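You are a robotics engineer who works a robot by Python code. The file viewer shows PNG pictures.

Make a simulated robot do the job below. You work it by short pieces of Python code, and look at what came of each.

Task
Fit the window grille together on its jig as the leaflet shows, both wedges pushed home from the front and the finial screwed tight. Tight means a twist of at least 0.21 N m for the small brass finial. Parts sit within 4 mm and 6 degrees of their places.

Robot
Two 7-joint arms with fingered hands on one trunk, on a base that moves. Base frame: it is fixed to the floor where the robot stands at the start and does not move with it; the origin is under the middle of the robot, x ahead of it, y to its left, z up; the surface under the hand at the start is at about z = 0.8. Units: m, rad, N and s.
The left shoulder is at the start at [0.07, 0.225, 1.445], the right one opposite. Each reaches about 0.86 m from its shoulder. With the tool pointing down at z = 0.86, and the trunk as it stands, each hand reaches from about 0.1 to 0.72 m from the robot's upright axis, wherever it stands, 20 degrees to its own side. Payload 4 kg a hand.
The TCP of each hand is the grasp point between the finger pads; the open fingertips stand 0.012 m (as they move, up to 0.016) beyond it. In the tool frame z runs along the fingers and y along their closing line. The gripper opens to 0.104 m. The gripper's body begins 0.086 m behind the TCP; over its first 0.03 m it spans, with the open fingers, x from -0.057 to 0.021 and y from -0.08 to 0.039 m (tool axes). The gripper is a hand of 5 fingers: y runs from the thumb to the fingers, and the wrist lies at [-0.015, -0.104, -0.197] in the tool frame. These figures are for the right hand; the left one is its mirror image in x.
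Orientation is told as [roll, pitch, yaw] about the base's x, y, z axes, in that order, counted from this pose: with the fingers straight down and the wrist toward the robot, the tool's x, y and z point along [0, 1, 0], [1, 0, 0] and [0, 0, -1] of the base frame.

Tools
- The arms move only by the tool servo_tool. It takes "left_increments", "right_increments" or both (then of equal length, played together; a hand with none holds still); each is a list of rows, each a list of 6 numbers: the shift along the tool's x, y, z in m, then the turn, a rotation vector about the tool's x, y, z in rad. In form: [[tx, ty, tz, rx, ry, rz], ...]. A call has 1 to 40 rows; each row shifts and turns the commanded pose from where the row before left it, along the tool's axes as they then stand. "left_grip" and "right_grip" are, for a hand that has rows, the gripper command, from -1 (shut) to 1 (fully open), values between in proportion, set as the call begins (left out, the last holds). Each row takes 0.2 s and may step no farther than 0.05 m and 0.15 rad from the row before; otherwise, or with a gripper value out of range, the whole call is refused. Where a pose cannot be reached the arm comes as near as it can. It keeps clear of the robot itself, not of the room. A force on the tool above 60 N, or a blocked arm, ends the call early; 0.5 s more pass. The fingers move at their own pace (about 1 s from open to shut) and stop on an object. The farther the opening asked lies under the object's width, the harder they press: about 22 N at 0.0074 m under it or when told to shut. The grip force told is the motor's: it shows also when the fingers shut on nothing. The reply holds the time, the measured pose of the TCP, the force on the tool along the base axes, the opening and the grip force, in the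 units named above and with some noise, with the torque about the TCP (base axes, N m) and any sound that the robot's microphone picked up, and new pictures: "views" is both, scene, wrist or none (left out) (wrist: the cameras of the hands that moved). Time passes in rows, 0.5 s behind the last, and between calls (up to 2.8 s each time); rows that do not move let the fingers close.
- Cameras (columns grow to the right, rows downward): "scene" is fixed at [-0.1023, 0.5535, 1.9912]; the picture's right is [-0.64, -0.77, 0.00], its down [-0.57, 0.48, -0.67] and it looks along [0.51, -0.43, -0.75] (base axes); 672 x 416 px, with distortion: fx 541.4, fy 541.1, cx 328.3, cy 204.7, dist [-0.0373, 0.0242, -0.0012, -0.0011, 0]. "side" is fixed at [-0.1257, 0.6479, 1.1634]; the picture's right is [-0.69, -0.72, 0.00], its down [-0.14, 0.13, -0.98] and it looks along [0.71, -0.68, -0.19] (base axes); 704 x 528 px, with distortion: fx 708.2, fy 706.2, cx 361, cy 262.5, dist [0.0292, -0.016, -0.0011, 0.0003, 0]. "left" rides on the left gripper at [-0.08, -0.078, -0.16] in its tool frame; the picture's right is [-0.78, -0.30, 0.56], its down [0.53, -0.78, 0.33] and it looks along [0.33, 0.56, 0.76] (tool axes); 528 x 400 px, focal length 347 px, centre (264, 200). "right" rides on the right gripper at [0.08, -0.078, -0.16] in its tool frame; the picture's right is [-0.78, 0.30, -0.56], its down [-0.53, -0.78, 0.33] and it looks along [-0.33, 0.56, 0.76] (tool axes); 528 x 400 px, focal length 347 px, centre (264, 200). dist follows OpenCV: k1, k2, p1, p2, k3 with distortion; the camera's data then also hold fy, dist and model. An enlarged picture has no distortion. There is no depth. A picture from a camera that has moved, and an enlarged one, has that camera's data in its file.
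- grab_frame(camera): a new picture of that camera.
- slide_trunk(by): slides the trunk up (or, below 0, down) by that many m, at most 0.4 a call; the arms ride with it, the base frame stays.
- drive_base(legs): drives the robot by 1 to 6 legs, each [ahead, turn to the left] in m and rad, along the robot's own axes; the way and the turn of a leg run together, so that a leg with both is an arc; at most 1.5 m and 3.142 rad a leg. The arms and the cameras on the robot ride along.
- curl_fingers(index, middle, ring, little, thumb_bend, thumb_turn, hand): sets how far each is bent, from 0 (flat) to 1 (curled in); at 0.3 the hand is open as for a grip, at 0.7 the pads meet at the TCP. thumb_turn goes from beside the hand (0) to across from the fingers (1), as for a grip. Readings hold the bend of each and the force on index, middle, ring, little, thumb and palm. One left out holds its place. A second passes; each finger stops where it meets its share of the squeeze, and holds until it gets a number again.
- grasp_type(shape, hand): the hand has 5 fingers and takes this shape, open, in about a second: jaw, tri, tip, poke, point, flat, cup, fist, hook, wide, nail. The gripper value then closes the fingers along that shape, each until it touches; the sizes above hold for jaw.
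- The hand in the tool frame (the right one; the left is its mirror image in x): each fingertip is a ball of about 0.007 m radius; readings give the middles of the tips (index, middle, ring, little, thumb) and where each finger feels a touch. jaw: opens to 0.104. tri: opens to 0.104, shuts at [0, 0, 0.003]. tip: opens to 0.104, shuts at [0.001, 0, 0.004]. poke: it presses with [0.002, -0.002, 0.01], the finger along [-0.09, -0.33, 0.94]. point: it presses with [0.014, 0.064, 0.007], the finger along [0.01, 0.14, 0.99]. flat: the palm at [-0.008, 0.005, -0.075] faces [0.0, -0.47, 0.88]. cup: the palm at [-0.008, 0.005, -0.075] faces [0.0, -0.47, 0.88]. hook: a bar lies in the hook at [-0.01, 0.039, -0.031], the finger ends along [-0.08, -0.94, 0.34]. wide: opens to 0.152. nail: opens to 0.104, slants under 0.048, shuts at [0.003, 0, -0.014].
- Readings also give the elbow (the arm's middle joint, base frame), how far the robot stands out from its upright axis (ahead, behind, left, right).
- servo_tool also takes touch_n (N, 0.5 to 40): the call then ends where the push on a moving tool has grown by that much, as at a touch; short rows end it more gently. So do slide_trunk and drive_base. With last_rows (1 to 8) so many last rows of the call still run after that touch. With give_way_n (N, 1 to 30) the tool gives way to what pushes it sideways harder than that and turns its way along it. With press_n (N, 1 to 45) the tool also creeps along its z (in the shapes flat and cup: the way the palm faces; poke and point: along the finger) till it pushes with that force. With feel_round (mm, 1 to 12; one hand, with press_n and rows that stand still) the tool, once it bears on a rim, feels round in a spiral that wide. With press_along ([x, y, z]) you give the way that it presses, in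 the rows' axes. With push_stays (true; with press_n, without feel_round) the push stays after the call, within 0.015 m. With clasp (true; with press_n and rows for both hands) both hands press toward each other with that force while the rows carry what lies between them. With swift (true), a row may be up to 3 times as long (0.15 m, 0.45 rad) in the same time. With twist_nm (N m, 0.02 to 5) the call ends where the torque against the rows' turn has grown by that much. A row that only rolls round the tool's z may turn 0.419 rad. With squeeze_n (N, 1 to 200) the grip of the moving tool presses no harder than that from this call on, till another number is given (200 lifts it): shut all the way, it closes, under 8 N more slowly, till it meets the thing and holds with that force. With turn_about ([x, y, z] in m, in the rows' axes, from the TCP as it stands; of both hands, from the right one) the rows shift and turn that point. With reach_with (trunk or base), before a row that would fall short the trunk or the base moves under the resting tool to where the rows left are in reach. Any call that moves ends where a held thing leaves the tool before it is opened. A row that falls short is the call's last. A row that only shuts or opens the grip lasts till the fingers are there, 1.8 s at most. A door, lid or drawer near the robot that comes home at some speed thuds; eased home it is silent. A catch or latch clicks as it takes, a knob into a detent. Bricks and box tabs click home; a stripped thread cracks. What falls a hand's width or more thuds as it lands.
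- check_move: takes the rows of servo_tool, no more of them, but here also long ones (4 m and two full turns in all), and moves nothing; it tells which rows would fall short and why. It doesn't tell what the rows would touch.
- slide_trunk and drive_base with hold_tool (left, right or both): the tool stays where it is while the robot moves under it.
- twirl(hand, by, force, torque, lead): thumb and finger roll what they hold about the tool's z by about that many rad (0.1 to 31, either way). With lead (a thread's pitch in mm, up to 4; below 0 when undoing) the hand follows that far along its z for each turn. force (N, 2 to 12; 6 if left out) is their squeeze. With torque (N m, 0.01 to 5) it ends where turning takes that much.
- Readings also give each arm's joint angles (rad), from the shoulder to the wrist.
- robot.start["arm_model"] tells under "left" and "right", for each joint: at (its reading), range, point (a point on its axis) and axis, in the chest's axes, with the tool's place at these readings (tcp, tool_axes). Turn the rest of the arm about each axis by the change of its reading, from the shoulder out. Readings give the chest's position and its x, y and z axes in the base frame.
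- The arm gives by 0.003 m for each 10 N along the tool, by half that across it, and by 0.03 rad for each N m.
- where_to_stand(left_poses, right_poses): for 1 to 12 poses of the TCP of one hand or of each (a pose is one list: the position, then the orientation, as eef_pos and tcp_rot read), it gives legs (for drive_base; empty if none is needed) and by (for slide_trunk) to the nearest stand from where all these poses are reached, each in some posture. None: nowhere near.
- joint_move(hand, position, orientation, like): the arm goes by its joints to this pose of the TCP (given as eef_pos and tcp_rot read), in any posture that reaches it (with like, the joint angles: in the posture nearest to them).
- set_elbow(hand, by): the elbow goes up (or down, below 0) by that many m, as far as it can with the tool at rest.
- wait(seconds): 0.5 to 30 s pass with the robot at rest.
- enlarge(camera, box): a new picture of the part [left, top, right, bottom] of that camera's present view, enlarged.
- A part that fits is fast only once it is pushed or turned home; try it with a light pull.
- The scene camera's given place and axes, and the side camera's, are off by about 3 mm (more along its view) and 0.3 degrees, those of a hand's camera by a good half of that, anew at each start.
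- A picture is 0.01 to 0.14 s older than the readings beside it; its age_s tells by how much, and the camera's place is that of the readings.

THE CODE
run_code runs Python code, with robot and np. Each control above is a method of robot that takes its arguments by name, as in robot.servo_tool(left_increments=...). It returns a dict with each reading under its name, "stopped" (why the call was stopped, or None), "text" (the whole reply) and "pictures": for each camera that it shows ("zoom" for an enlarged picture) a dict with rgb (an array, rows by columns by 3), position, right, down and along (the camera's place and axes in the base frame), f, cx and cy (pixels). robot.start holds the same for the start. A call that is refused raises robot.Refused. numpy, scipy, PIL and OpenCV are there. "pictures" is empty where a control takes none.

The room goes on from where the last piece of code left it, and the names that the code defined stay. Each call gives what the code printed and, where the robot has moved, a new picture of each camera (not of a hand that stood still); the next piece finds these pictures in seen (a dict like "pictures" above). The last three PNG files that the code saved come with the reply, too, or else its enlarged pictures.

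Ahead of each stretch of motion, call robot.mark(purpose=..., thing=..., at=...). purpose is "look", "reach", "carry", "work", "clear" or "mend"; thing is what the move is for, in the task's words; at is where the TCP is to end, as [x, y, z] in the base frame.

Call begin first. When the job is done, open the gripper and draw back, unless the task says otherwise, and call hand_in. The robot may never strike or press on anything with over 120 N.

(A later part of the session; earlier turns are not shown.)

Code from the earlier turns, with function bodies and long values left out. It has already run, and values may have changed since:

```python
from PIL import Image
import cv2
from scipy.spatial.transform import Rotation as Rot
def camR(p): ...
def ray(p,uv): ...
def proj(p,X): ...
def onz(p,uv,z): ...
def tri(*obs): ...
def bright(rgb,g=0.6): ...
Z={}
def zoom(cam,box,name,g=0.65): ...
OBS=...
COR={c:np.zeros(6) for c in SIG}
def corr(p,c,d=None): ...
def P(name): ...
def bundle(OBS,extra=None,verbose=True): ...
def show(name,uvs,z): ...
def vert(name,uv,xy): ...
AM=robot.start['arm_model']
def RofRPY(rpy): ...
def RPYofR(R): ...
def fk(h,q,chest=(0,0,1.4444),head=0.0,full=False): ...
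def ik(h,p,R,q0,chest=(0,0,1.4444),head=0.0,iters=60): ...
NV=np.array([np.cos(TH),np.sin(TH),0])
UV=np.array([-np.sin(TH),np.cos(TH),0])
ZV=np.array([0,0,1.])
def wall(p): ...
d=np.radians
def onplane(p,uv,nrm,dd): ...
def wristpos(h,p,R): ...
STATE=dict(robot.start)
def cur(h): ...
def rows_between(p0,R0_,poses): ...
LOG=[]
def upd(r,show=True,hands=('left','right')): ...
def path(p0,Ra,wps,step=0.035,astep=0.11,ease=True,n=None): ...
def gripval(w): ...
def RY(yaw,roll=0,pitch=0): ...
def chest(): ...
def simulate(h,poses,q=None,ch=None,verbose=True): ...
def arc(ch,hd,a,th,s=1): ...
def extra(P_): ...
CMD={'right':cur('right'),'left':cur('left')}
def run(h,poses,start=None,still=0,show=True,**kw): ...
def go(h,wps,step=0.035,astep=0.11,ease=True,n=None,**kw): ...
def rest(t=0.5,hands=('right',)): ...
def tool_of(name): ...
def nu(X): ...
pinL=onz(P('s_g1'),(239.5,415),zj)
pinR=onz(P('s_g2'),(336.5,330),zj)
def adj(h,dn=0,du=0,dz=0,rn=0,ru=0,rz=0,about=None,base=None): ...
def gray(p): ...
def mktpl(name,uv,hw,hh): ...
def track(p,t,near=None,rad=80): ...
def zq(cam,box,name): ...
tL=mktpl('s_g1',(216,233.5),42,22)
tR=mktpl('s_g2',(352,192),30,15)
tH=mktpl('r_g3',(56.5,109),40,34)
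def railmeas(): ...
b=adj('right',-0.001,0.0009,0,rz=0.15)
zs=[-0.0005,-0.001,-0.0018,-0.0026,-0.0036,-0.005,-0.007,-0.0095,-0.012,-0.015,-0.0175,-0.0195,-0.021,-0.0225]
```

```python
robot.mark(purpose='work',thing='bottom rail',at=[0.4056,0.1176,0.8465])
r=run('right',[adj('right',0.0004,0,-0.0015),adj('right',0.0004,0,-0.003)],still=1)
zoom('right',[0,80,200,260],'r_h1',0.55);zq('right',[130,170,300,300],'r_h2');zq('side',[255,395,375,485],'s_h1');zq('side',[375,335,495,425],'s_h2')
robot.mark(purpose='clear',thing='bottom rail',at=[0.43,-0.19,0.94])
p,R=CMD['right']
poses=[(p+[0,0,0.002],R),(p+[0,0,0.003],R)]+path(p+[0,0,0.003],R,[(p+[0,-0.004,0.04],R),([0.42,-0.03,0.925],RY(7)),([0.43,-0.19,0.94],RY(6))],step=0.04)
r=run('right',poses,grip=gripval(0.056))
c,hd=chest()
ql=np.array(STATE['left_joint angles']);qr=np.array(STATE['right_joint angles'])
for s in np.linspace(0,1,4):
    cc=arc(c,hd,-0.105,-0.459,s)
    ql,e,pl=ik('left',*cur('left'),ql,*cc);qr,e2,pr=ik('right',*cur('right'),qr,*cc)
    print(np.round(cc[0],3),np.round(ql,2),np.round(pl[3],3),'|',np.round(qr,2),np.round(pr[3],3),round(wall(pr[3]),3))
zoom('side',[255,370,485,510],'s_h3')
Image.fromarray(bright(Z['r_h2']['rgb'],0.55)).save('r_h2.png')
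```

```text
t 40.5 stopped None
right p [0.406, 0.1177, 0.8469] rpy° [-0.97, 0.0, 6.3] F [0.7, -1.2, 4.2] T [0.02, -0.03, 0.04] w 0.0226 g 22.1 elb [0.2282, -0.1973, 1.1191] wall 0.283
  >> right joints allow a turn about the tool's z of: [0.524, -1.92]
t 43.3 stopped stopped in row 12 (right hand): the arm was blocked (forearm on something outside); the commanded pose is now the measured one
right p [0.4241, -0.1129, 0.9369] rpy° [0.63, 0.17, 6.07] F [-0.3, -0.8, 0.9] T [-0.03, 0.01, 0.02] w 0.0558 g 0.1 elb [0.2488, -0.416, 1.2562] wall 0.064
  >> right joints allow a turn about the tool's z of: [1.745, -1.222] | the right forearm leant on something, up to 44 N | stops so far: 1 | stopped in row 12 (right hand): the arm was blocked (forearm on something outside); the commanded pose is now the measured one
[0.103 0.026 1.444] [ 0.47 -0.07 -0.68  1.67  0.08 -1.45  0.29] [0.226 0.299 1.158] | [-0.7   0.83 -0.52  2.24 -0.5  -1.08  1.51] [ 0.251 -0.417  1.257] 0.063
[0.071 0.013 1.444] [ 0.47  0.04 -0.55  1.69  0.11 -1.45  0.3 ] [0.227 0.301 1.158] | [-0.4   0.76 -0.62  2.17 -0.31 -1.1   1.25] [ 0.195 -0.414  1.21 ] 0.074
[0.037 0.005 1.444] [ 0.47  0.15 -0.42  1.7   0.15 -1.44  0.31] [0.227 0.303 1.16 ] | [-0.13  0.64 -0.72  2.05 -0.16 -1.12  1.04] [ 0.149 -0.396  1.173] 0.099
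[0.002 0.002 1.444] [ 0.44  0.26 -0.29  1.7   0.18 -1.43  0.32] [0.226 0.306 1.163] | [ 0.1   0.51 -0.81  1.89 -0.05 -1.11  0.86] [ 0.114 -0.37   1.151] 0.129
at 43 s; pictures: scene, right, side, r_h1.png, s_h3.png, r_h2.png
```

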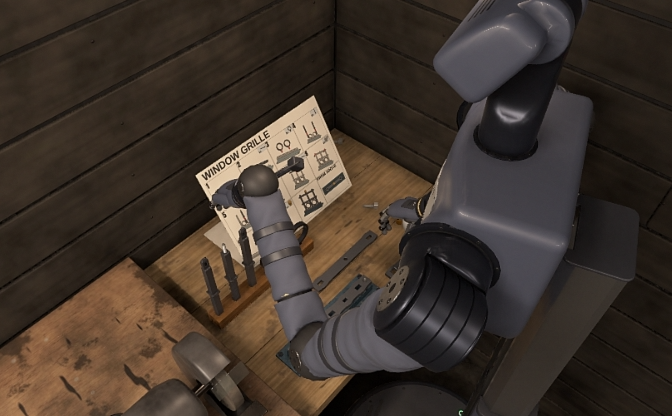

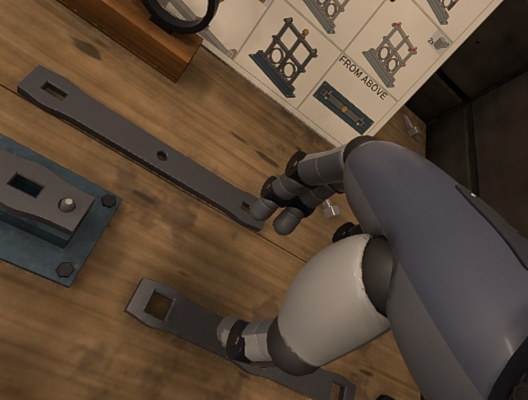

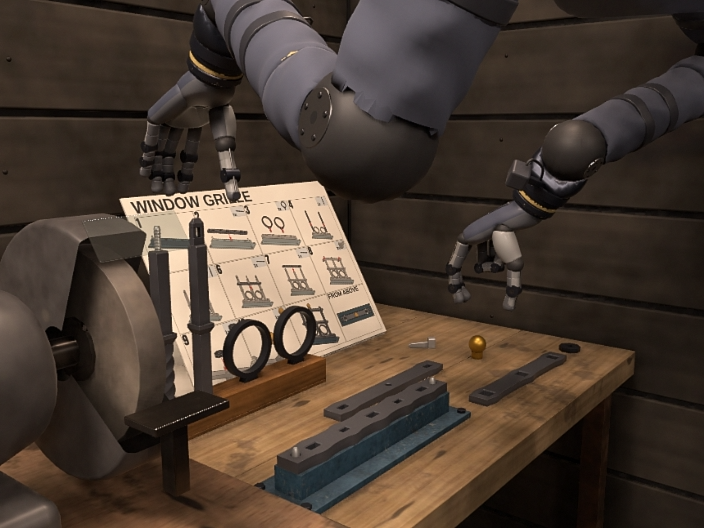

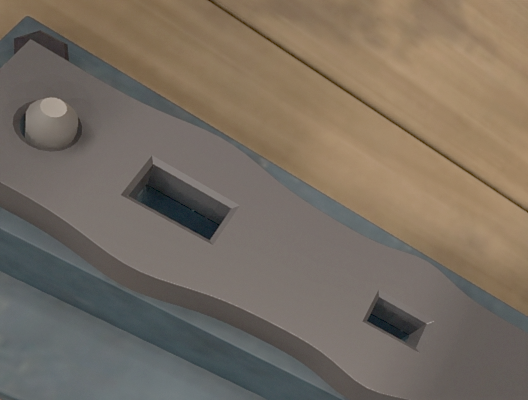

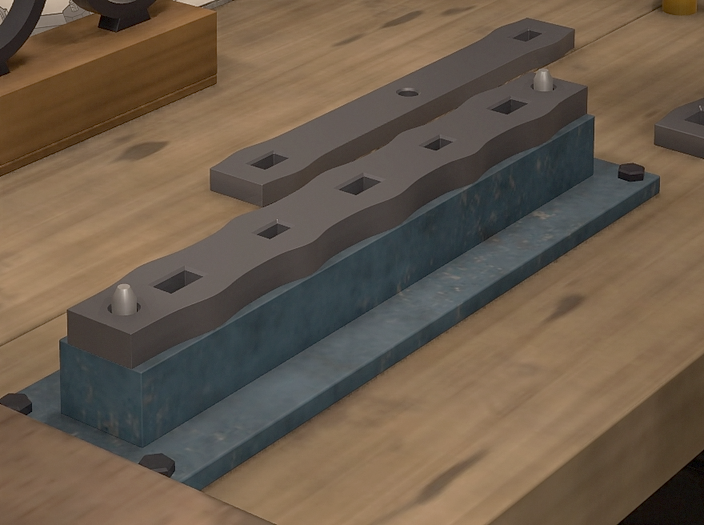

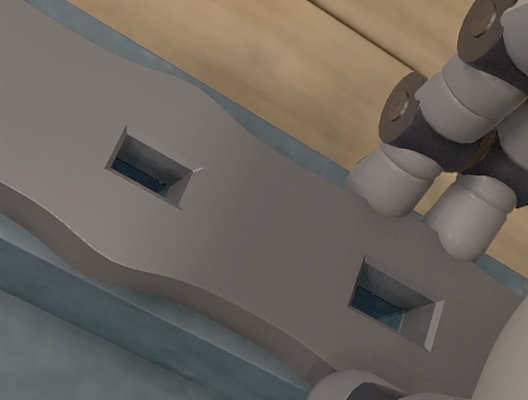

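```python
print(LOG[-1]['text'])
q0=np.array(LOG[-2]['right_joint angles']); print(q0, STATE['right_joint angles'])
q=q0.copy();c,hd=chest()
for i,(p,R) in enumerate(poses):
    q,e,pts=ik('right',np.array(p),R,q,c,hd); print(i,np.round(p,3),np.round(q,2),np.round(pts[3],3),round(wall(pts[3]),3))
for L in LOG: print(L['t'],L['right_joint angles'],L['right_eef_pos'])
```

```text
t: 43.3
left_eef_pos: [0.6004, 0.1992, 1.0905]
left_tcp_rot: [-0.003, 0.0, 0.005]
left_wrist_force: [0.0, -0.3, 0.7]
left_ft_torque: [-0.02, -0.03, 0.05]
left_width: 0.1036
left_grip_force: 0.0
left_shape: jaw
left_bend: [0.3, 0.3, 0.3, 0.3, 0.3, 0.97]
left_finger forces: [0.0, 0.1, 0.0, 0.0, 0.0, 0.0]
left_fingertips: [[-0.0058, 0.0579, 0.0033], [0.0108, 0.059, 0.0031], [0.0276, 0.0603, 0.0003], [0.0427, 0.0565, -0.0192], [-0.0002, -0.0589, 0.003]]
left_joint angles: [0.464, -0.063, -0.682, 1.674, 0.077, -1.445, 0.293]
left_elbow: [0.2248, 0.2988, 1.1558]
right_eef_pos: [0.4241, -0.1129, 0.9369]
right_tcp_rot: [0.011, 0.003, 0.106]
right_wrist_force: [-0.3, -0.8, 0.9]
right_ft_torque: [-0.03, 0.01, 0.02]
right_width: 0.0558
right_grip_force: 0.1
right_shape: tri
right_bend: [0.49, 0.48, 0.95, 0.96, 0.49, 1.0]
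right_finger forces: [0.0, 0.1, 0.0, 0.1, 0.0, 0.1]
right_fingertips: [[0.0099, 0.0343, 0.0044], [-0.0088, 0.0351, 0.0032], [-0.0254, -0.0067, -0.056], [-0.0356, -0.0083, -0.062], [-0.0007, -0.0358, 0.003]]
right_joint angles: [-0.695, 0.829, -0.52, 2.238, -0.503, -1.08, 1.513]
right_elbow: [0.2488, -0.416, 1.2562]
right joints allow a turn about the tool's z of: [1.745, -1.222]
the right forearm leant on something, up to 44 N
trunk travel left (down, up): [-0.94, 0.0]
robot x, y, heading: [0.0995, 0.0238, 0.459]
stands out: [0.604, 0.27, 0.308, 0.54]
chest position: [0.1034, 0.0257, 1.4444]
chest axes: [[0.8972, 0.4417, -0.0007], [-0.4417, 0.8972, -0.0007], [0.0003, 0.0009, 1.0]]
stops so far: 1
stopped in row 12 (right hand): the arm was blocked (forearm on something outside); the commanded pose is now the measured one
[-0.209  0.133 -0.843  1.627 -0.717 -1.223  1.379] [-0.695, 0.829, -0.52, 2.238, -0.503, -1.08, 1.513]
0 [0.405 0.118 0.845] [-0.21  0.13 -0.84  1.62 -0.72 -1.22  1.38] [ 0.229 -0.196  1.12 ] 0.285
1 [0.405 0.118 0.846] [-0.21  0.13 -0.84  1.62 -0.72 -1.22  1.38] [ 0.229 -0.196  1.12 ] 0.284
2 [0.405 0.117 0.863] [-0.22  0.14 -0.84  1.69 -0.71 -1.27  1.34] [ 0.227 -0.2    1.121] 0.281
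3 [0.405 0.112 0.886] [-0.24  0.16 -0.84  1.79 -0.7  -1.32  1.3 ] [ 0.225 -0.208  1.123] 0.273
4 [0.408 0.089 0.901] [-0.28  0.23 -0.82  1.89 -0.67 -1.33  1.27] [ 0.224 -0.233  1.129] 0.249
5 [0.412 0.05  0.912] [-0.34  0.34 -0.78  2.01 -0.63 -1.31  1.27] [ 0.226 -0.272  1.142] 0.209
6 [0.417 0.005 0.92 ] [-0.42  0.47 -0.72  2.1  -0.58 -1.27  1.3 ] [ 0.23  -0.316  1.164] 0.165
7 [ 0.42  -0.035  0.926] [-0.5   0.59 -0.67  2.16 -0.54 -1.21  1.35] [ 0.236 -0.354  1.19 ] 0.127
8 [ 0.423 -0.071  0.931] [-0.58  0.7  -0.6   2.21 -0.52 -1.16  1.41] [ 0.242 -0.385  1.218] 0.096
9 [ 0.426 -0.108  0.935] [-0.67  0.82 -0.53  2.23 -0.5  -1.1   1.49] [ 0.251 -0.413  1.251] 0.067
10 [ 0.428 -0.145  0.938] [-0.78  0.93 -0.45  2.24 -0.51 -1.02  1.6 ] [ 0.262 -0.435  1.287] 0.043
11 [ 0.429 -0.175  0.94 ] [-0.89  1.01 -0.38  2.23 -0.53 -0.96  1.7 ] [ 0.272 -0.449  1.315] 0.028
12 [ 0.43 -0.19  0.94] [-0.94  1.05 -0.34  2.22 -0.55 -0.93  1.76] [ 0.277 -0.455  1.329] 0.022
1.4 [0.168, 0.492, -0.187, 2.15, 0.155, -1.658, 0.675] [0.4851, -0.2823, 1.1165]
4.2 [0.707, 0.082, -0.271, 0.88, -0.407, -1.571, 1.588] [0.6336, -0.3047, 0.985]
8.9 [-0.133, 0.435, 0.272, 1.782, -0.194, -1.799, 1.59] [0.6388, -0.3005, 0.9851]
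9.8 [-0.133, 0.435, 0.271, 1.782, -0.194, -1.801, 1.59] [0.6386, -0.3005, 0.9851]
12.5 [0.096, 0.403, 0.188, 1.11, -0.276, -1.346, 1.707] [0.6929, -0.3209, 0.8498]
14.5 [0.155, 0.339, 0.12, 1.026, -0.335, -1.344, 1.808] [0.6883, -0.2774, 0.8277]
16.3 [0.199, 0.337, 0.11, 0.918, -0.349, -1.281, 1.833] [0.6932, -0.2783, 0.812]
17.6 [0.197, 0.335, 0.112, 0.923, -0.349, -1.283, 1.833] [0.6926, -0.2775, 0.8125]
19.6 [-0.024, 0.318, 0.162, 1.182, -0.328, -1.333, 1.826] [0.6333, -0.2964, 0.812]
21.6 [0.134, 0.344, 0.127, 0.995, -0.34, -1.265, 1.782] [0.6837, -0.288, 0.8126]
23.7 [0.133, 0.344, 0.127, 0.995, -0.34, -1.264, 1.782] [0.6837, -0.2882, 0.8121]
25.8 [-0.054, 0.353, 0.171, 1.368, -0.286, -1.457, 1.723] [0.6497, -0.291, 0.8635]
31.0 [-0.23, 0.152, -0.84, 1.735, -0.696, -1.257, 1.316] [0.4057, 0.1189, 0.8729]
32.0 [-0.227, 0.134, -0.833, 1.707, -0.71, -1.274, 1.325] [0.405, 0.1173, 0.8686]
33.0 [-0.227, 0.134, -0.833, 1.709, -0.71, -1.274, 1.323] [0.4051, 0.1175, 0.8688]
33.6 [-0.227, 0.134, -0.833, 1.709, -0.71, -1.274, 1.323] [0.4051, 0.1175, 0.8688]
34.2 [-0.227, 0.134, -0.833, 1.709, -0.71, -1.274, 1.323] [0.4051, 0.1175, 0.8688]
34.8 [-0.227, 0.134, -0.833, 1.709, -0.71, -1.274, 1.323] [0.4051, 0.1175, 0.8688]
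35.4 [-0.227, 0.134, -0.833, 1.709, -0.709, -1.274, 1.323] [0.4051, 0.1176, 0.8688]
36.0 [-0.227, 0.134, -0.833, 1.709, -0.709, -1.274, 1.323] [0.4051, 0.1175, 0.8688]
36.6 [-0.227, 0.134, -0.833, 1.709, -0.71, -1.274, 1.323] [0.4051, 0.1175, 0.8688]
39.6 [-0.209, 0.133, -0.843, 1.628, -0.719, -1.229, 1.377] [0.4056, 0.1176, 0.8479]
40.5 [-0.209, 0.133, -0.843, 1.627, -0.717, -1.223, 1.379] [0.406, 0.1177, 0.8469]
43.3 [-0.695, 0.829, -0.52, 2.238, -0.503, -1.08, 1.513] [0.4241, -0.1129, 0.9369]
at 43 s; pictures: none, as the robot has not moved
```

```python
def NU(X): X=np.asarray(X,float); return np.stack([X@NV,X@UV,X[...,2]],-1)
def B(n,u,z): return n*NV+u*UV+z*ZV
def boxd(Q,lo,hi):
    e=np.maximum(np.maximum(np.array(lo)-Q,Q-np.array(hi)),0); return np.linalg.norm(e,axis=-1)
def leafd(Q):
    a=np.array([0.678,0.8076]);b=np.array([0.826,1.069]);v=(b-a);P2=Q[:,[0,2]]-a
    t=np.clip(P2@v/(v@v),0,1);e=np.linalg.norm(P2-t[:,None]*v,axis=1);eu=np.maximum(np.maximum(-0.334-Q[:,1],Q[:,1]-0.09),0)
    return np.hypot(e,eu)
BOX={'table':([0.298,-0.505,0.76],[0.9,0.29,0.801]),'benchL':([0.1,0.29,0.0],[0.9,1.2,0.89]),'grinder':([0.29,0.345,0.85],[0.56,0.9,1.115]),
     'rackbars':([0.615,0.105,0.8],[0.645,0.245,1.06]),'rackrings':([0.615,-0.085,0.8],[0.645,0.08,0.92]),'grille':([0.40,-0.08,0.8],[0.437,0.195,0.856])}
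def obst(X):
    Q=NU(X); o={'wallR':Q[:,1]+0.511,'wallB':0.905-Q[:,0],'leaf':leafd(Q)}
    for k,(lo,hi) in BOX.items(): o[k]=boxd(Q,lo,hi)
    return o
def armspheres(h,q,c,hd):
    t,RT,pts,ax=fk(h,q,c,hd,True); S=[]
    for s in np.linspace(0.3,1,5): S.append((pts[1]*(1-s)+s*pts[3],0.068,'upper'))
    for s in np.linspace(0.15,1,7): S.append((pts[3]*(1-s)+s*pts[5],0.058-0.014*s,'fore'))
    m=1 if h=='right' else -1
    S.append((t+RT@np.array([-0.015*m,-0.065,-0.145]),0.04,'flange')); S.append((t+RT@np.array([0.086*m,-0.085,-0.17]),0.022,'cam'))
    return np.array([s[0] for s in S]),np.array([s[1] for s in S]),[s[2] for s in S],pts
def guard(h,poses,q=None,ch=None,verbose=True):
    q=np.array(STATE[h+'_joint angles']) if q is None else q; c,hd=ch or chest(); worst={}; emax=0; rg=np.array(AM[h]['range']); jm=9
    oh='left' if h=='right' else 'right'; Xo,ro,no,_=armspheres(oh,np.array(STATE[oh+'_joint angles']),*chest())
    for i,(p,R) in enumerate(poses):
        q,e,pts=ik(h,np.array(p),R,q,c,hd); emax=max(emax,e); jm=min(jm,np.minimum(q-rg[:,0],rg[:,1]-q).min())
        X,rad,nm,_=armspheres(h,q,c,hd); o=obst(X)
        o['otherarm']=(np.linalg.norm(X[:,None]-Xo[None],axis=2)-ro[None]).min(1)
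        Cc=(X-c)@Rot.from_euler('z',hd).as_matrix(); dd=boxd(Cc,[-0.05,-0.13,-0.15],[0.135,0.13,0.09]); dd[:5]=9; o['chest']=dd
        for k,v in o.items():
            v=v-rad;j=v.argmin()
            if k not in worst or v[j]<worst[k][0]: worst[k]=(round(float(v[j]),3),nm[j],i)
    low={k:v for k,v in worst.items() if v[0]<0.06}
    if verbose: print('guard',h,low,'ikerr %.4f jointmargin %.2f'%(emax,jm),'q',np.round(q,2),'elb',np.round(pts[3],3))
    return min(v[0] for v in worst.values()),emax,q
_run=run
def run(h,poses,margin=0.015,**kw):
    if poses:
        m,e,q=guard(h,poses)
        if m<margin or e>0.002: raise RuntimeError('guard refused')
    return _run(h,poses,**kw)
def swivel(h,q,ang,ch=None):
    c,hd=ch or chest(); p,R=fk(h,q,c,hd); q=np.array(q,float); done=0
    while abs(done)<abs(ang):
        t,RT,pts,axs=fk(h,q,c,hd,True); J=np.array([np.r_[np.cross(a,t-pp),a] for a,pp in zip(axs,pts)]).T
        nv=np.linalg.svd(J)[2][-1]; axis=pts[5]-pts[1];axis/=np.linalg.norm(axis); e=pts[3]-pts[1]; e-=axis*(e@axis)
        de=sum(nv[i]*np.cross(axs[i],pts[3]-pts[i]) for i in range(3)); rate=np.cross(e,de)@axis/(e@e)
        q=q+nv*np.sign(ang)*0.02/rate; q,_,_=ik(h,p,R,q,c,hd); done+=0.02
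    return q
qr=np.array(STATE['right_joint angles'])
for a in (-0.6,-0.4,-0.2,0.2,0.4,0.6,0.8):
    q=swivel('right',qr,a); e=fk('right',q,*chest(),True)[2][3]; print(a,np.round(q,2),np.round(e,3),round(wall(e),3))
```

```text
-0.6 [ 0.1   1.13 -1.49  2.24 -0.46 -1.34  2.03] [ 0.409 -0.397  1.286] 0.059
-0.4 [-0.27  1.08 -1.06  2.24 -0.49 -1.26  1.86] [ 0.358 -0.414  1.276] 0.05
-0.2 [-0.51  0.98 -0.77  2.24 -0.5  -1.18  1.71] [ 0.31  -0.421  1.267] 0.05
0.2 [-0.8   0.65 -0.34  2.24 -0.48 -0.98  1.3 ] [ 0.192 -0.399  1.246] 0.089
0.4 [-0.86  0.5  -0.22  2.24 -0.44 -0.91  1.12] [ 0.149 -0.376  1.239] 0.118
0.6 [-0.89  0.33 -0.11  2.24 -0.38 -0.84  0.9 ] [ 0.106 -0.341  1.232] 0.159
0.8 [-0.9   0.16 -0.01  2.24 -0.29 -0.78  0.66] [ 0.071 -0.298  1.226] 0.206
at 43 s; pictures: none, as the robot has not moved
```

```python
robot.mark(purpose='mend',thing='right elbow, off the wall',at=[0.4241,-0.1129,0.9369])
r=upd(robot.set_elbow(hand='right',by=-0.018),hands=('right',)); print(STATE['right_joint angles'])
c,hd=chest()
ql=np.array(STATE['left_joint angles']);qr=np.array(STATE['right_joint angles'])
for s in np.linspace(0,1,6):
    cc=arc(c,hd,-0.105,-0.459,s)
    ql,e,pl=ik('left',*cur('left'),ql,*cc);qr,e2,pr=ik('right',*cur('right'),qr,*cc)
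    print(np.round(cc[0],3),np.round(ql,2),np.round(pl[3],3),'|',np.round(qr,2),np.round(pr[3],3),round(wall(pr[3]),3))
zoom('right',[0,140,140,290],'r_i1',0.55);zoom('right',[0,50,280,240],'r_i2',0.55);zoom('right',[110,260,370,400],'r_i3',0.55)
```

```text
t 44.5 stopped None
right p [0.4247, -0.1128, 0.9365] rpy° [0.69, 0.23, 6.07] F [-0.2, -0.6, 0.3] T [0.01, -0.03, 0.04] w 0.0558 g 0.1 elb [0.1657, -0.3886, 1.2398] wall 0.103
  >> the right forearm leant on something, up to 4 N | stops so far: 1
[-0.834, 0.567, -0.269, 2.238, -0.457, -0.942, 1.199]
[0.104 0.023 1.444] [ 0.47 -0.06 -0.68  1.67  0.08 -1.45  0.29] [0.227 0.298 1.158] | [-0.83  0.56 -0.27  2.24 -0.46 -0.95  1.2 ] [ 0.168 -0.388  1.24 ] 0.104
[0.085 0.015 1.444] [ 0.47  0.   -0.6   1.68  0.1  -1.45  0.29] [0.227 0.299 1.158] | [-0.64  0.58 -0.36  2.2  -0.36 -1.01  1.08] [ 0.15  -0.387  1.209] 0.107
[0.065 0.008 1.444] [ 0.47  0.07 -0.52  1.69  0.12 -1.44  0.3 ] [0.228 0.3   1.159] | [-0.46  0.56 -0.44  2.15 -0.27 -1.05  0.97] [ 0.132 -0.381  1.182] 0.116
[0.044 0.004 1.444] [ 0.47  0.13 -0.45  1.7   0.14 -1.44  0.31] [0.228 0.302 1.16 ] | [-0.3   0.52 -0.52  2.08 -0.2  -1.09  0.87] [ 0.115 -0.37   1.161] 0.13
[0.024 0.001 1.444] [ 0.46  0.2  -0.37  1.7   0.16 -1.44  0.31] [0.227 0.303 1.161] | [-0.15  0.46 -0.59  1.99 -0.13 -1.1   0.78] [ 0.099 -0.356  1.145] 0.146
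[ 0.003 -0.     1.444] [ 0.44  0.26 -0.29  1.7   0.19 -1.43  0.32] [0.227 0.305 1.163] | [-0.01  0.39 -0.65  1.89 -0.08 -1.11  0.69] [ 0.085 -0.34   1.135] 0.163
at 44 s; pictures: scene, side, r_i1.png, r_i2.png, r_i3.png
```

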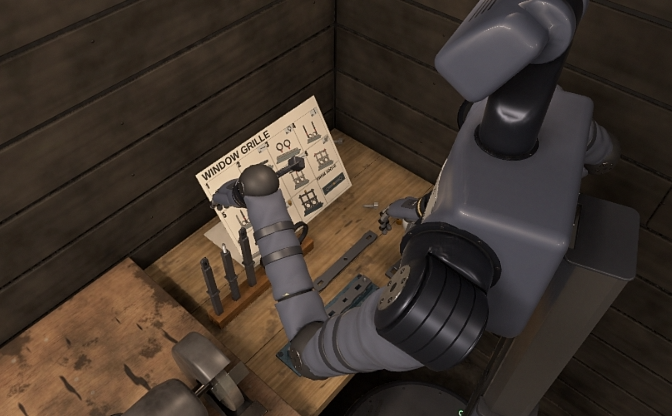

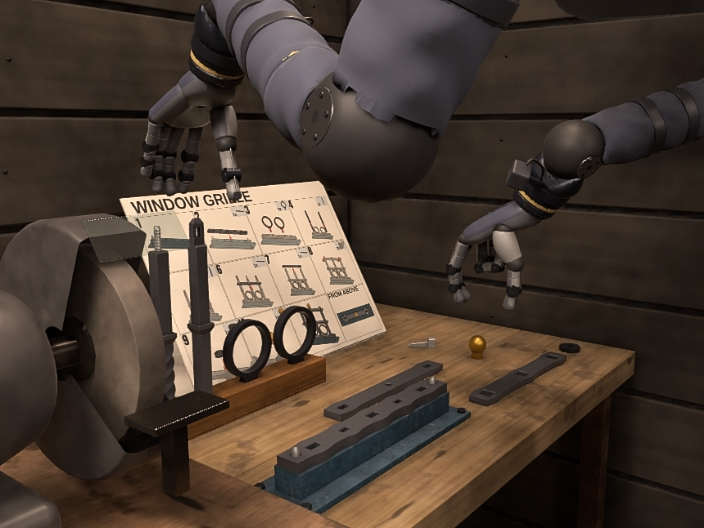

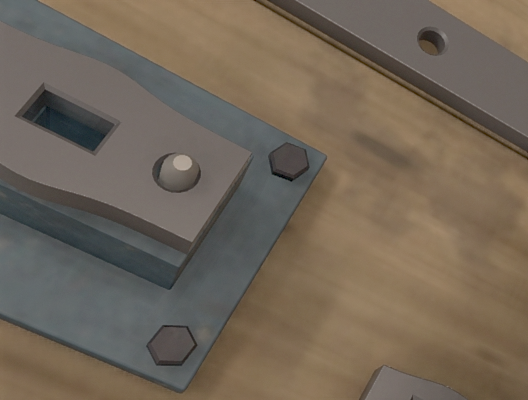

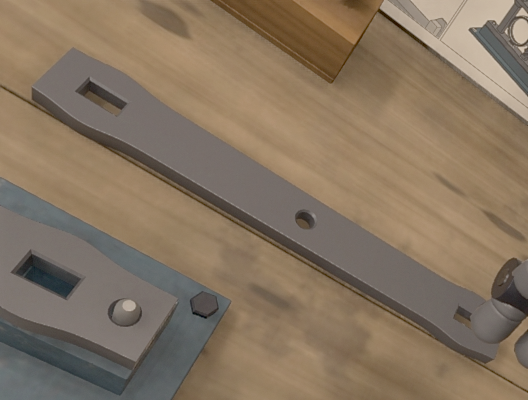

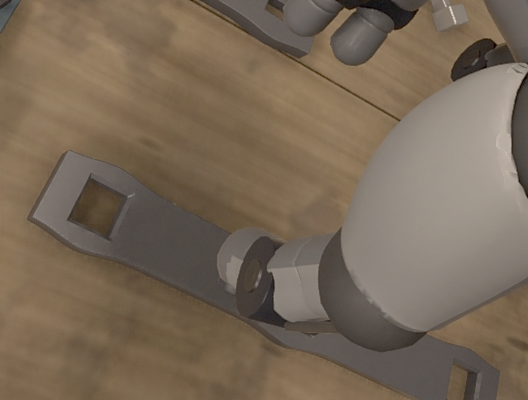

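```python
robot.mark(purpose='reach',thing='ring',at=[0.625,0.05,0.905])
r=upd(robot.drive_base(legs=[[-0.105,-0.455]],hold_tool='both'))
r=rest(0.5,('left','right'))
CMD={'right':cur('right'),'left':cur('left')}
print(STATE['robot x, y, heading'],STATE['chest position'],STATE['stands out'])
OBS['pinR']['r_i1']=(182.5,162)
OBS['pinL']={'s_jigL':(237.5,131.5),'s_h1':(237.5,307.5),'r_h1':(53.5,107)}
OBS['hL']={'s_h1':(340.5,295.5),'r_h1':(180.5,199.5)}
OBS['hrL']={'s_h1':(524,198),'r_h1':(398,321),'r_h2':(152.5,168)}
OBS['hC']={'r_h2':(396.5,303.5),'s_h3':(358,184.5)}
OBS['hR']={'r_i1':(68.5,119),'s_h2':(276,313),'s_h3':(510,106)}
OBS['tr_C']['r_i2']=(305,219);OBS['tr_L']['r_i2']=(102,96);OBS['tr_Ln']['r_i2']=(33,87)
OBS['mr_L']['r_i3']=(101,206);OBS['mr_Lf']['r_i3']=(68,151)
def extra(P_):
    r=[]
    for grp in (['br_h0','br_h1','br_c','br_nl','br_nr','br_fl','br_fr'],['mr_R','mr_C','mr_L','mr_Rf','mr_Rn','mr_Lf'],['tr_R','tr_C','tr_L','tr_Rf','tr_Rn','tr_Ln'],['jR','jrR'],['hL','hrL','hC','hR'],['pinL','pinR']):
        z=np.array([P_[g][2] for g in grp]); r+=list((z-z.mean())/0.0003)
    r.append((P_['hC'][2]-P_['jR'][2]-0.012)/0.0003)
    return r
PT=bundle(OBS,extra,False)
for k in ['pinL','hL','hrL','hC','hR','pinR','jR','jrR','tr_L','tr_C','tr_R','mr_L','mr_C','mr_R','br_c','fin','barA_top','stud_top']: print(k,nu(PT[k]),{n:np.round(proj(P(n),PT[k])[0]-uv,1).tolist() for n,uv in OBS[k].items()})
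print(COR)
zoom('side',[205,290,345,400],'s_ring');zoom('left',[380,170,528,300],'l_ring',0.55);zoom('right',[100,0,260,100],'r_ring2',0.55)
```

```text
t 49.2 stopped None
left p [0.6028, 0.1953, 1.0905] rpy° [-0.29, -0.11, -0.11] F [-0.2, -0.1, 0.6] T [-0.03, -0.01, 0.02] w 0.1036 g 0.0 elb [0.228, 0.3057, 1.1619] wall 0.781
right p [0.4248, -0.1172, 0.9377] rpy° [0.46, 0.23, 5.44] F [0.1, -0.6, 0.2] T [0.0, 0.0, -0.01] w 0.0558 g 0.1 elb [0.0788, -0.3365, 1.1344] wall 0.168
  >> stops so far: 1
t 49.7 stopped None
left p [0.603, 0.1955, 1.0905] rpy° [-0.29, -0.11, -0.11] F [0.7, -0.5, 0.1] T [0.0, -0.03, -0.04] w 0.1036 g 0.1 elb [0.2317, 0.3022, 1.1621] wall 0.777
right p [0.425, -0.1171, 0.9377] rpy° [0.46, 0.23, 5.44] F [0.3, -0.7, -0.1] T [0.01, 0.03, -0.02] w 0.0558 g 0.0 elb [0.0788, -0.3365, 1.1344] wall 0.168
  >> stops so far: 1
[0.0038, -0.0, -0.005] [0.0045, 0.0006, 1.4446] [0.675, 0.27, 0.368, 0.412]
pinL [0.4192 0.1813 0.8541] {'s_jigL': [-0.3, 0.3], 's_h1': [0.1, -0.5], 'r_h1': [-0.1, 0.6]}
hL [0.4186 0.1561 0.847 ] {'s_h1': [-0.3, -0.5], 'r_h1': [-0.4, 0.9]}
hrL [0.4185 0.1059 0.8471] {'s_h1': [-0.7, 0.3], 'r_h1': [-0.0, 1.1], 'r_h2': [1.0, 1.0]}
hC [0.4188 0.0562 0.847 ] {'r_h2': [-1.3, -1.5], 's_h3': [0.7, -0.8]}
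hR [ 0.4176 -0.044   0.8471] {'r_i1': [0.0, 0.4], 's_h2': [-0.6, 0.4], 's_h3': [0.6, -0.5]}
pinR [ 0.4186 -0.0702  0.8541] {'s_jigR': [0.2, 0.8], 's_top': [0.3, -0.4], 'c_top': [-0.5, -0.3], 'c_jig': [0.5, -0.3], 'r_i1': [-0.2, -1.2]}
jR [ 0.4183 -0.0439  0.835 ] {'s_jigR': [0.5, 0.4], 's_top': [-0.4, -0.1], 'c_top': [0.3, 0.0], 'c_jig': [-0.5, -0.3]}
jrR [0.4186 0.0061 0.835 ] {'s_jigR': [-0.4, -0.3], 's_top': [0.2, 0.2], 'c_jig': [0.5, 0.2]}
tr_L [ 0.5138 -0.0081  0.8112] {'c_top': [-0.4, -0.5], 's_top': [0.7, 0.4], 'r_i2': [0.0, -1.1]}
tr_C [ 0.5139 -0.1087  0.8113] {'c_top': [-0.6, -0.2], 's_top': [0.5, 1.2], 'r_i2': [0.8, -0.6]}
tr_R [ 0.5135 -0.2092  0.811 ] {'r_top': [-1.0, 0.6], 'c_top': [0.0, -1.0], 's_top': [-0.2, -0.9]}
mr_L [ 0.3913 -0.1646  0.8107] {'c_mid': [0.4, 0.6], 's_mid': [-0.4, -1.8], 'r_i3': [-0.7, 0.5]}
mr_C [ 0.3864 -0.2643  0.811 ] {'c_mid': [1.1, -0.2], 's_mid': [-0.6, 0.6]}
mr_R [ 0.3824 -0.3655  0.811 ] {'r_mid': [0.8, 4.0], 'c_mid': [-0.8, 0.1], 's_mid': [-1.0, 0.2]}
br_c [ 0.6337 -0.4183  0.8135] {'r_rail': [0.9, 0.7], 'c_rail': [-0.3, -0.3], 's_rail': [-0.2, -0.8], 'r_b1': [0.4, 0.5], 'r_b2': [-0.2, 0.6]}
fin [ 0.487  -0.3147  0.8241] {'s_rail': [0.2, -0.7], 's_mid': [-0.5, 0.6], 'c_mid': [-0.0, 0.6], 'c_top': [0.1, -0.7], 'r_top': [-0.7, -0.1], 'r_a2': [0.9, 0.5]}
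barA_top [0.6297 0.1188 1.0573] {'s_bar': [0.2, 0.0], 'c_bar': [-0.3, 0.0]}
stud_top [0.6291 0.1746 1.054 ] {'s_bar': [0.2, 0.0], 'c_bar': [-0.4, 0.0]}
{'side': array([0.0004, 0.0006, 0.0055, 0.0024, 0.0024, 0.    ]), 'scene': array([ 0.0015, -0.0002, -0.0007, -0.0017, -0.0008,  0.0012]), 'right': array([-0.0004, -0.0019,  0.0006,  0.0001, -0.0014, -0.0002]), 'left': array([ 0.,  0.,  0., -0.,  0., -0.])}
at 50 s; pictures: scene, left, side, s_ring.png, l_ring.png, r_ring2.png
```

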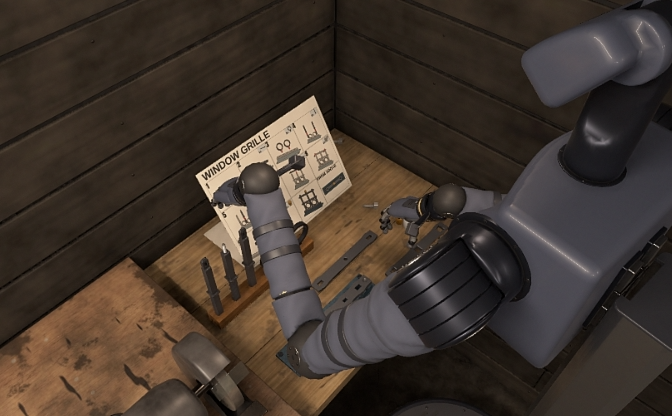

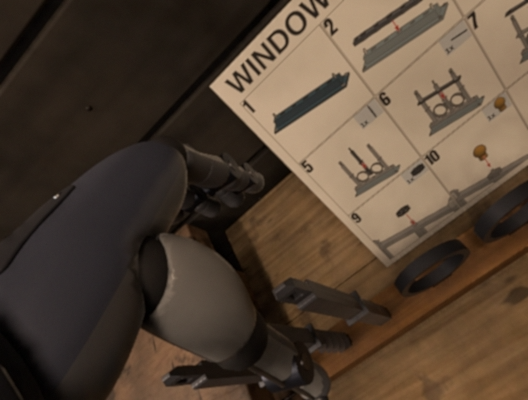

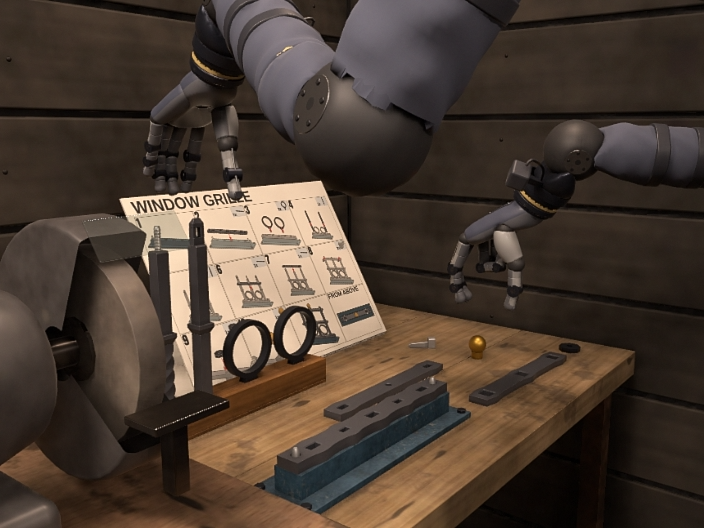

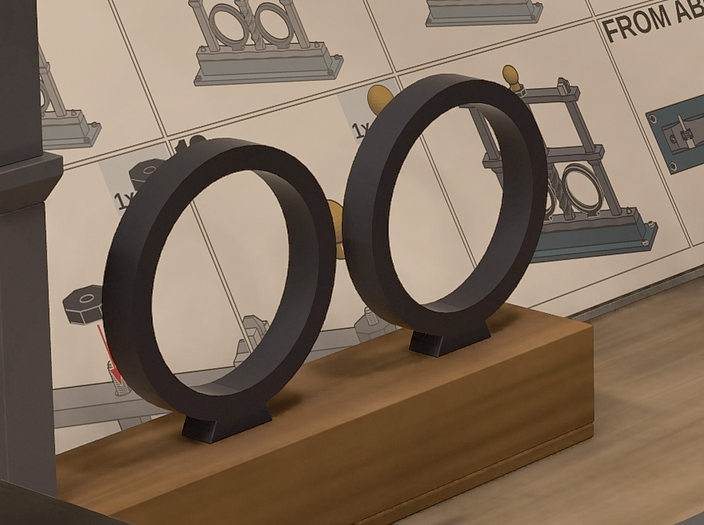

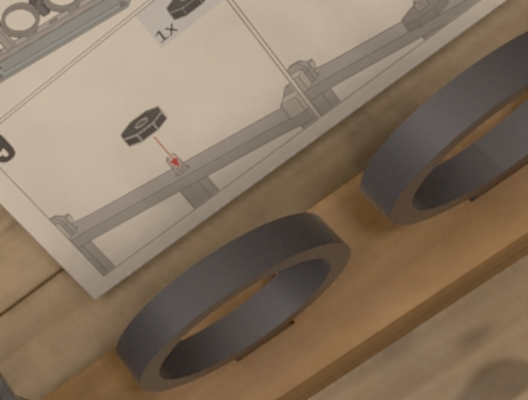

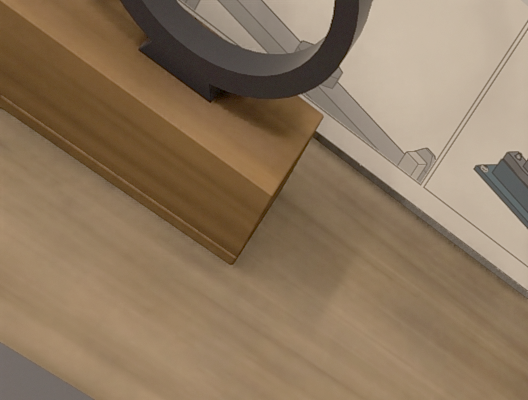

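```python
for k,(a,b) in {'r1fl':(('s_ring',(212,443)),('r_rings',(83,205))),'r1fr':(('s_ring',(272,420)),('r_rings',(128,243))),'r2fl':(('s_ring',(438,357)),('r_ring2',(139,49))),'r2fr':(('s_ring',(490,337)),('r_ring2',(211,102))),'racktop':(('s_ring',(594,323)),('r_ring2',(273,195))),'rackbot':(('s_ring',(593,437)),('r_ring2',(234,264)))}.items():
    X,e=tri((P(a[0]),a[1]),(P(b[0]),b[1])); print(k,nu(X),e); OBS[k]={a[0]:a[1],b[0]:b[1]}
print(nu(onz(P('s_ring'),(181,435),0.833)),nu(onz(P('s_ring'),(409,350),0.833)))
def overlay(name,segs,out=None,g=0.6,sc=1):
    p=P(name); im=bright(p['rgb'],g).copy()
    if sc!=1: im=cv2.resize(im,None,fx=sc,fy=sc,interpolation=cv2.INTER_CUBIC)
    for X,col in segs:
        uv=(proj(p,X)+0.5)*sc-0.5
        if len(uv)==1: cv2.circle(im,tuple(np.round(uv[0]*8).astype(int)),20,col,-1,cv2.LINE_AA,3)
        else: cv2.polylines(im,[np.round(uv*8).astype(np.int32)],False,col,1,cv2.LINE_AA,3)
    Image.fromarray(im).save((out or name)+'.png')
def circ(c,r,a=UV,b=ZV): t=np.linspace(0,2*np.pi,60)[:,None]; return np.array(c)+r*(np.cos(t)*a+np.sin(t)*b)
def ringsegs(c,Ro=0.036,Ri=0.029,t=0.012,R=np.eye(3)):
    return [(circ(c+R@NV*s*t/2,r,R@UV,R@ZV),col) for s,col in((-1,(0,255,0)),(1,(255,80,80))) for r in (Ro,Ri)]
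segs=ringsegs(B(0.629,0.039,0.873))+ringsegs(B(0.629,-0.046,0.873))
overlay('s_ring',segs);overlay('r_rings',segs);overlay('l_ring',segs)
```

```text
r1fl [0.6222 0.0571 0.8384] [0.6, 0.6]
r1fr [0.6236 0.0332 0.8377] [0.5, 0.5]
r2fl [ 0.6225 -0.0331  0.8379] [0.1, 0.1]
r2fr [ 0.6229 -0.0563  0.8376] [0.0, 0.0]
racktop [ 0.6062 -0.0845  0.8378] [0.1, 0.1]
rackbot [ 0.6075 -0.0847  0.8016] [0.3, 0.3]
[0.6433 0.0486 0.833 ] [ 0.6431 -0.0426  0.833 ]
at 50 s; pictures: s_ring.png, r_rings.png, l_ring.png
```

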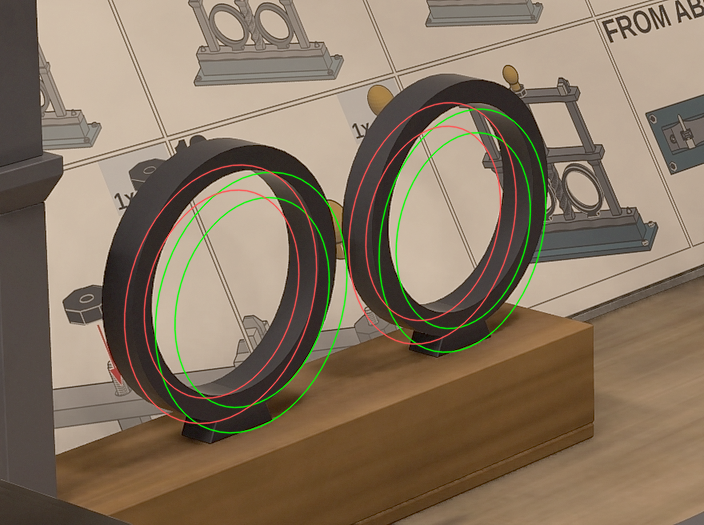

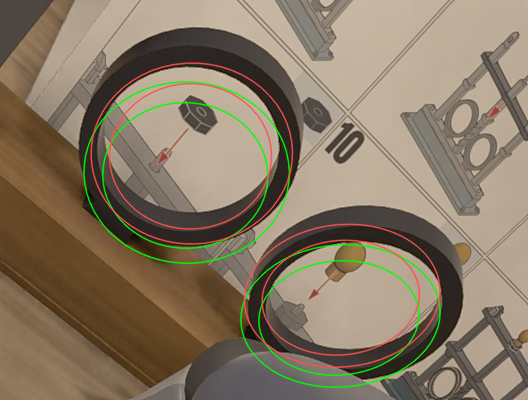

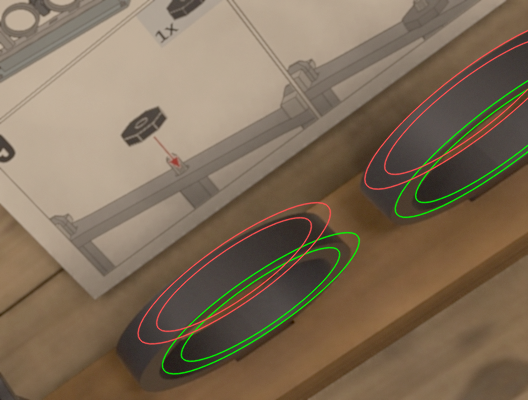

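```python
def ringsegs(c,Ro=0.038,Ri=0.030,t=0.012,R=np.eye(3)):
    return [(circ(c+R@NV*s*t/2,r,R@UV,R@ZV),col) for s,col in((-1,(0,255,0)),(1,(255,80,80))) for r in (Ro,Ri)]
segs=ringsegs(B(0.6288,0.0452,0.880))+ringsegs(B(0.6287,-0.0447,0.880))
overlay('s_ring',segs);overlay('r_rings',segs);overlay('l_ring',segs)
```

```text
at 50 s; pictures: s_ring.png, r_rings.png, l_ring.png
```

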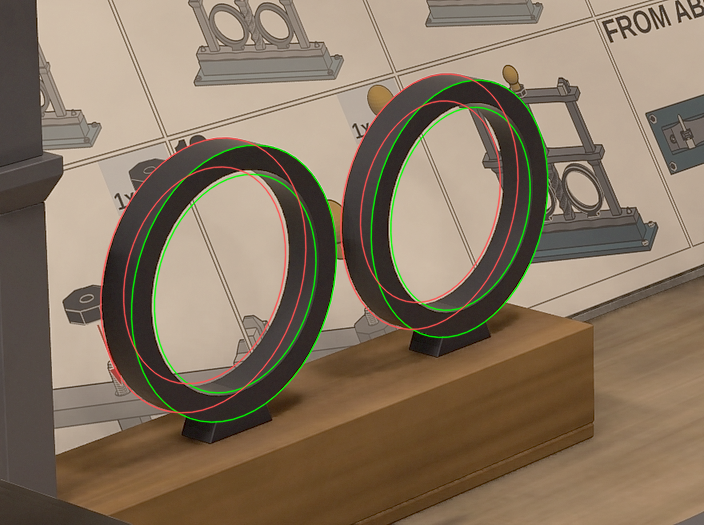

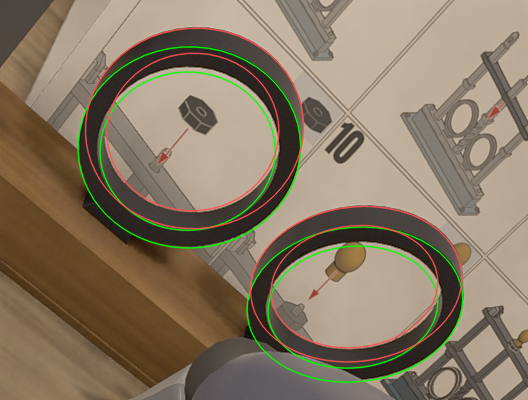

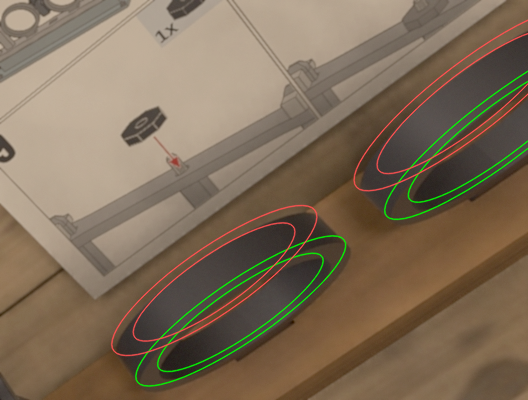

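```python
YAW=8.45
def Rlean(rn=0,ru=0,yaw=YAW): return Rot.from_rotvec(d(ru)*UV).as_matrix()@Rot.from_rotvec(d(rn)*NV).as_matrix()@RY(yaw)
Rr=Rlean(rn=10); print(NU(-Rr[:,2]))
c1=B(0.6288,0.0452,0.880); g1=c1-Rr[:,2]*0.0372; print(nu(g1))
robot.mark(purpose='reach',thing='ring',at=g1.tolist())
r=upd(robot.grasp_type(shape='tri',hand='left'),False)
r=go('left',[(B(0.627,0.05,1.075),Rlean(rn=6,yaw=5)),(g1+[0,0,0.09]-0.004*UV,Rr),(g1+[0,0,0.028],Rr)],grip=gripval(0.036),still=1)
print(STATE['left_fingertips'])
zoom('side',[195,260,345,400],'s_j1');zoom('left',[130,150,400,360],'l_j2',0.55)
```

```text
[ 0.     -0.1736  0.9848]
[0.6288 0.0387 0.9166]
guard left {'grinder': (0.037, 'upper', 0), 'rackbars': (0.057, 'flange', 7)} ikerr 0.0000 jointmargin 0.45 q [ 0.46  0.05 -0.52  1.21 -0.27 -1.16  0.66] elb [0.236 0.231 1.156]
t 52.8 stopped None
left p [0.6173, 0.1287, 0.9445] rpy° [10.31, 0.11, 8.37] F [0.5, -0.5, -0.1] T [0.0, -0.02, -0.03] w 0.034 g 0.0 elb [0.2613, 0.266, 1.1724] wall 0.737
  >> left joints allow a turn about the tool's z of: [1.745, -1.047] | stops so far: 1
[[-0.008, 0.0244, 0.0041], [0.0085, 0.0247, 0.0045], [0.0249, -0.0071, -0.0552], [0.0361, -0.0085, -0.0624], [-0.0002, -0.0262, 0.0028]]
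at 53 s; pictures: scene, left, side, s_j1.png, l_j2.png
```

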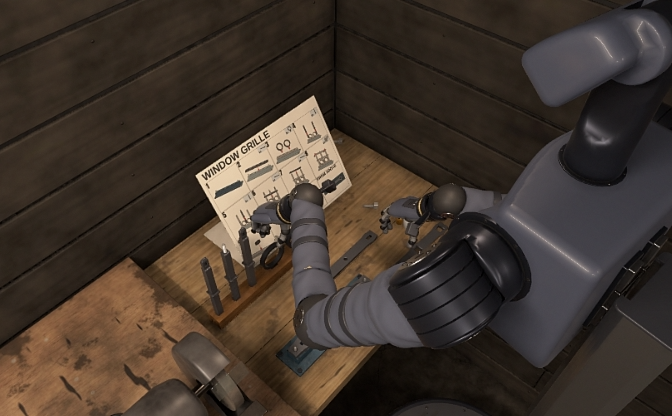

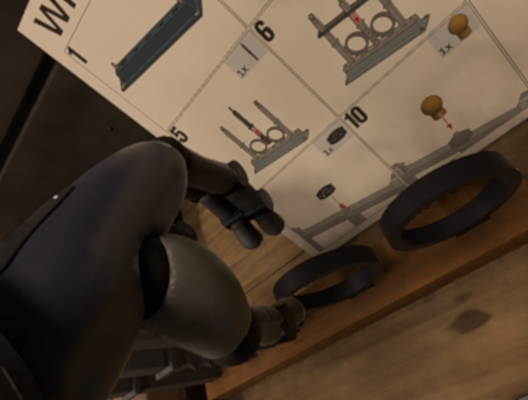

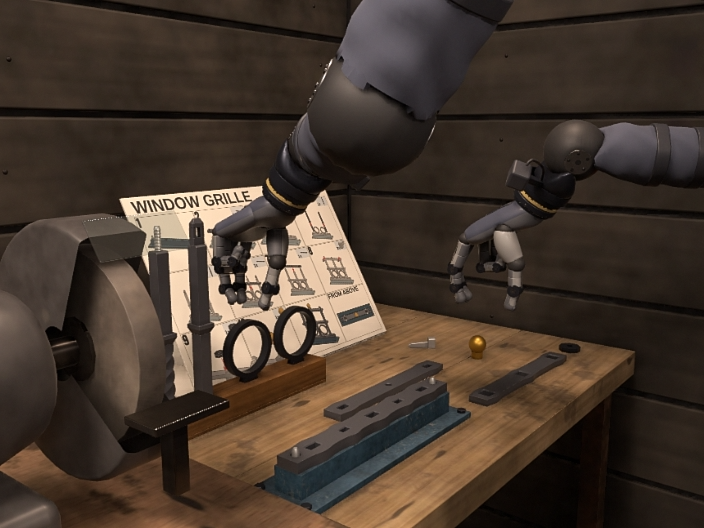

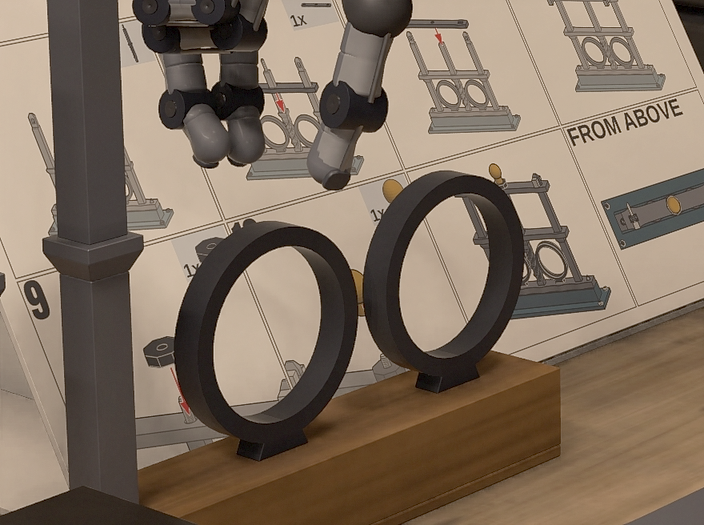

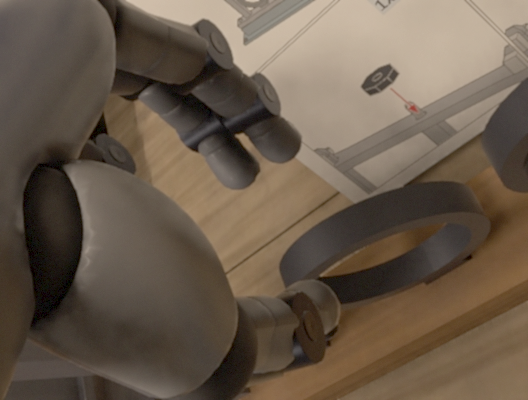

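```python
def sync(h,name=None):
    CMD[h]=tool_of(name) if name else cur(h); return CMD[h]
p,R=sync('left','l_j2'); print(nu(p),np.degrees(RPYofR(R)))
print(proj(P('s_j1'),p+np.array(STATE['left_fingertips'])@R.T)[[0,1,4]])
r=go('left',[(g1+0.001*NV,Rr)],step=0.012,still=1)
r=run('left',[],still=5,grip=-1); print(STATE['left_fingertips'],STATE['left_finger forces'])
zq('side',[195,260,345,400],'s_k0');zq('left',[130,150,400,360],'l_k0')
robot.mark(purpose='carry',thing='ring',at=B(0.4185,0.0995,0.926).tolist())
r=go('left',[(g1+0.001*NV+[0,0,0.042],Rr)],step=0.009,still=2)
zoom('side',[195,260,345,400],'s_k1');zoom('left',[130,170,400,380],'l_k2',0.55)
```

```text
[0.6305 0.0381 0.9457] [10.3139  0.0495  8.363 ]
[[241.3003 144.4036]
 [205.6604 145.8912]
 [327.5357 162.3553]]
guard left {'rackbars': (0.052, 'flange', 4)} ikerr 0.0001 jointmargin 0.55 q [ 0.54  0.14 -0.77  1.1  -0.14 -1.1   0.86] elb [0.258 0.258 1.171]
t 54.2 stopped None
left p [0.6169, 0.1314, 0.9161] rpy° [10.03, -0.06, 8.77] F [-0.1, 0.1, 1.1] T [0.0, 0.02, -0.02] w 0.034 g 0.0 elb [0.2586, 0.2567, 1.1706] wall 0.728
  >> left joints allow a turn about the tool's z of: [1.571, -0.873] | stops so far: 1
t 56.4 stopped None
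left p [0.6173, 0.1311, 0.9164] rpy° [9.91, -0.17, 8.77] F [-0.4, 0.1, -0.7] T [-0.02, -0.03, 0.02] w 0.0033 g 21.8 elb [0.2586, 0.2567, 1.1706] wall 0.728
  >> left joints allow a turn about the tool's z of: [1.571, -0.873] | stops so far: 1
[[-0.0068, 0.0082, 0.004], [0.0071, 0.0094, 0.003], [0.0249, -0.007, -0.0619], [0.0355, -0.0067, -0.0673], [0.0009, -0.0131, 0.0035]] [12.3, 10.1, 0.0, 0.1, 21.8, 0.1]
guard left {'rackbars': (0.052, 'flange', 0)} ikerr 0.0001 jointmargin 0.55 q [ 0.55  0.18 -0.74  1.25 -0.1  -1.23  0.81] elb [0.259 0.269 1.173]
t 58.3 stopped None
left p [0.6166, 0.1317, 0.9586] rpy° [9.91, -0.06, 8.77] F [-0.1, 0.2, -3.0] T [0.02, 0.0, 0.01] w 0.0031 g 21.4 elb [0.2557, 0.2665, 1.1733] wall 0.738
  >> left joints allow a turn about the tool's z of: [1.745, -1.222] | stops so far: 1
at 58 s; pictures: scene, left, side, s_k1.png, l_k2.png
```

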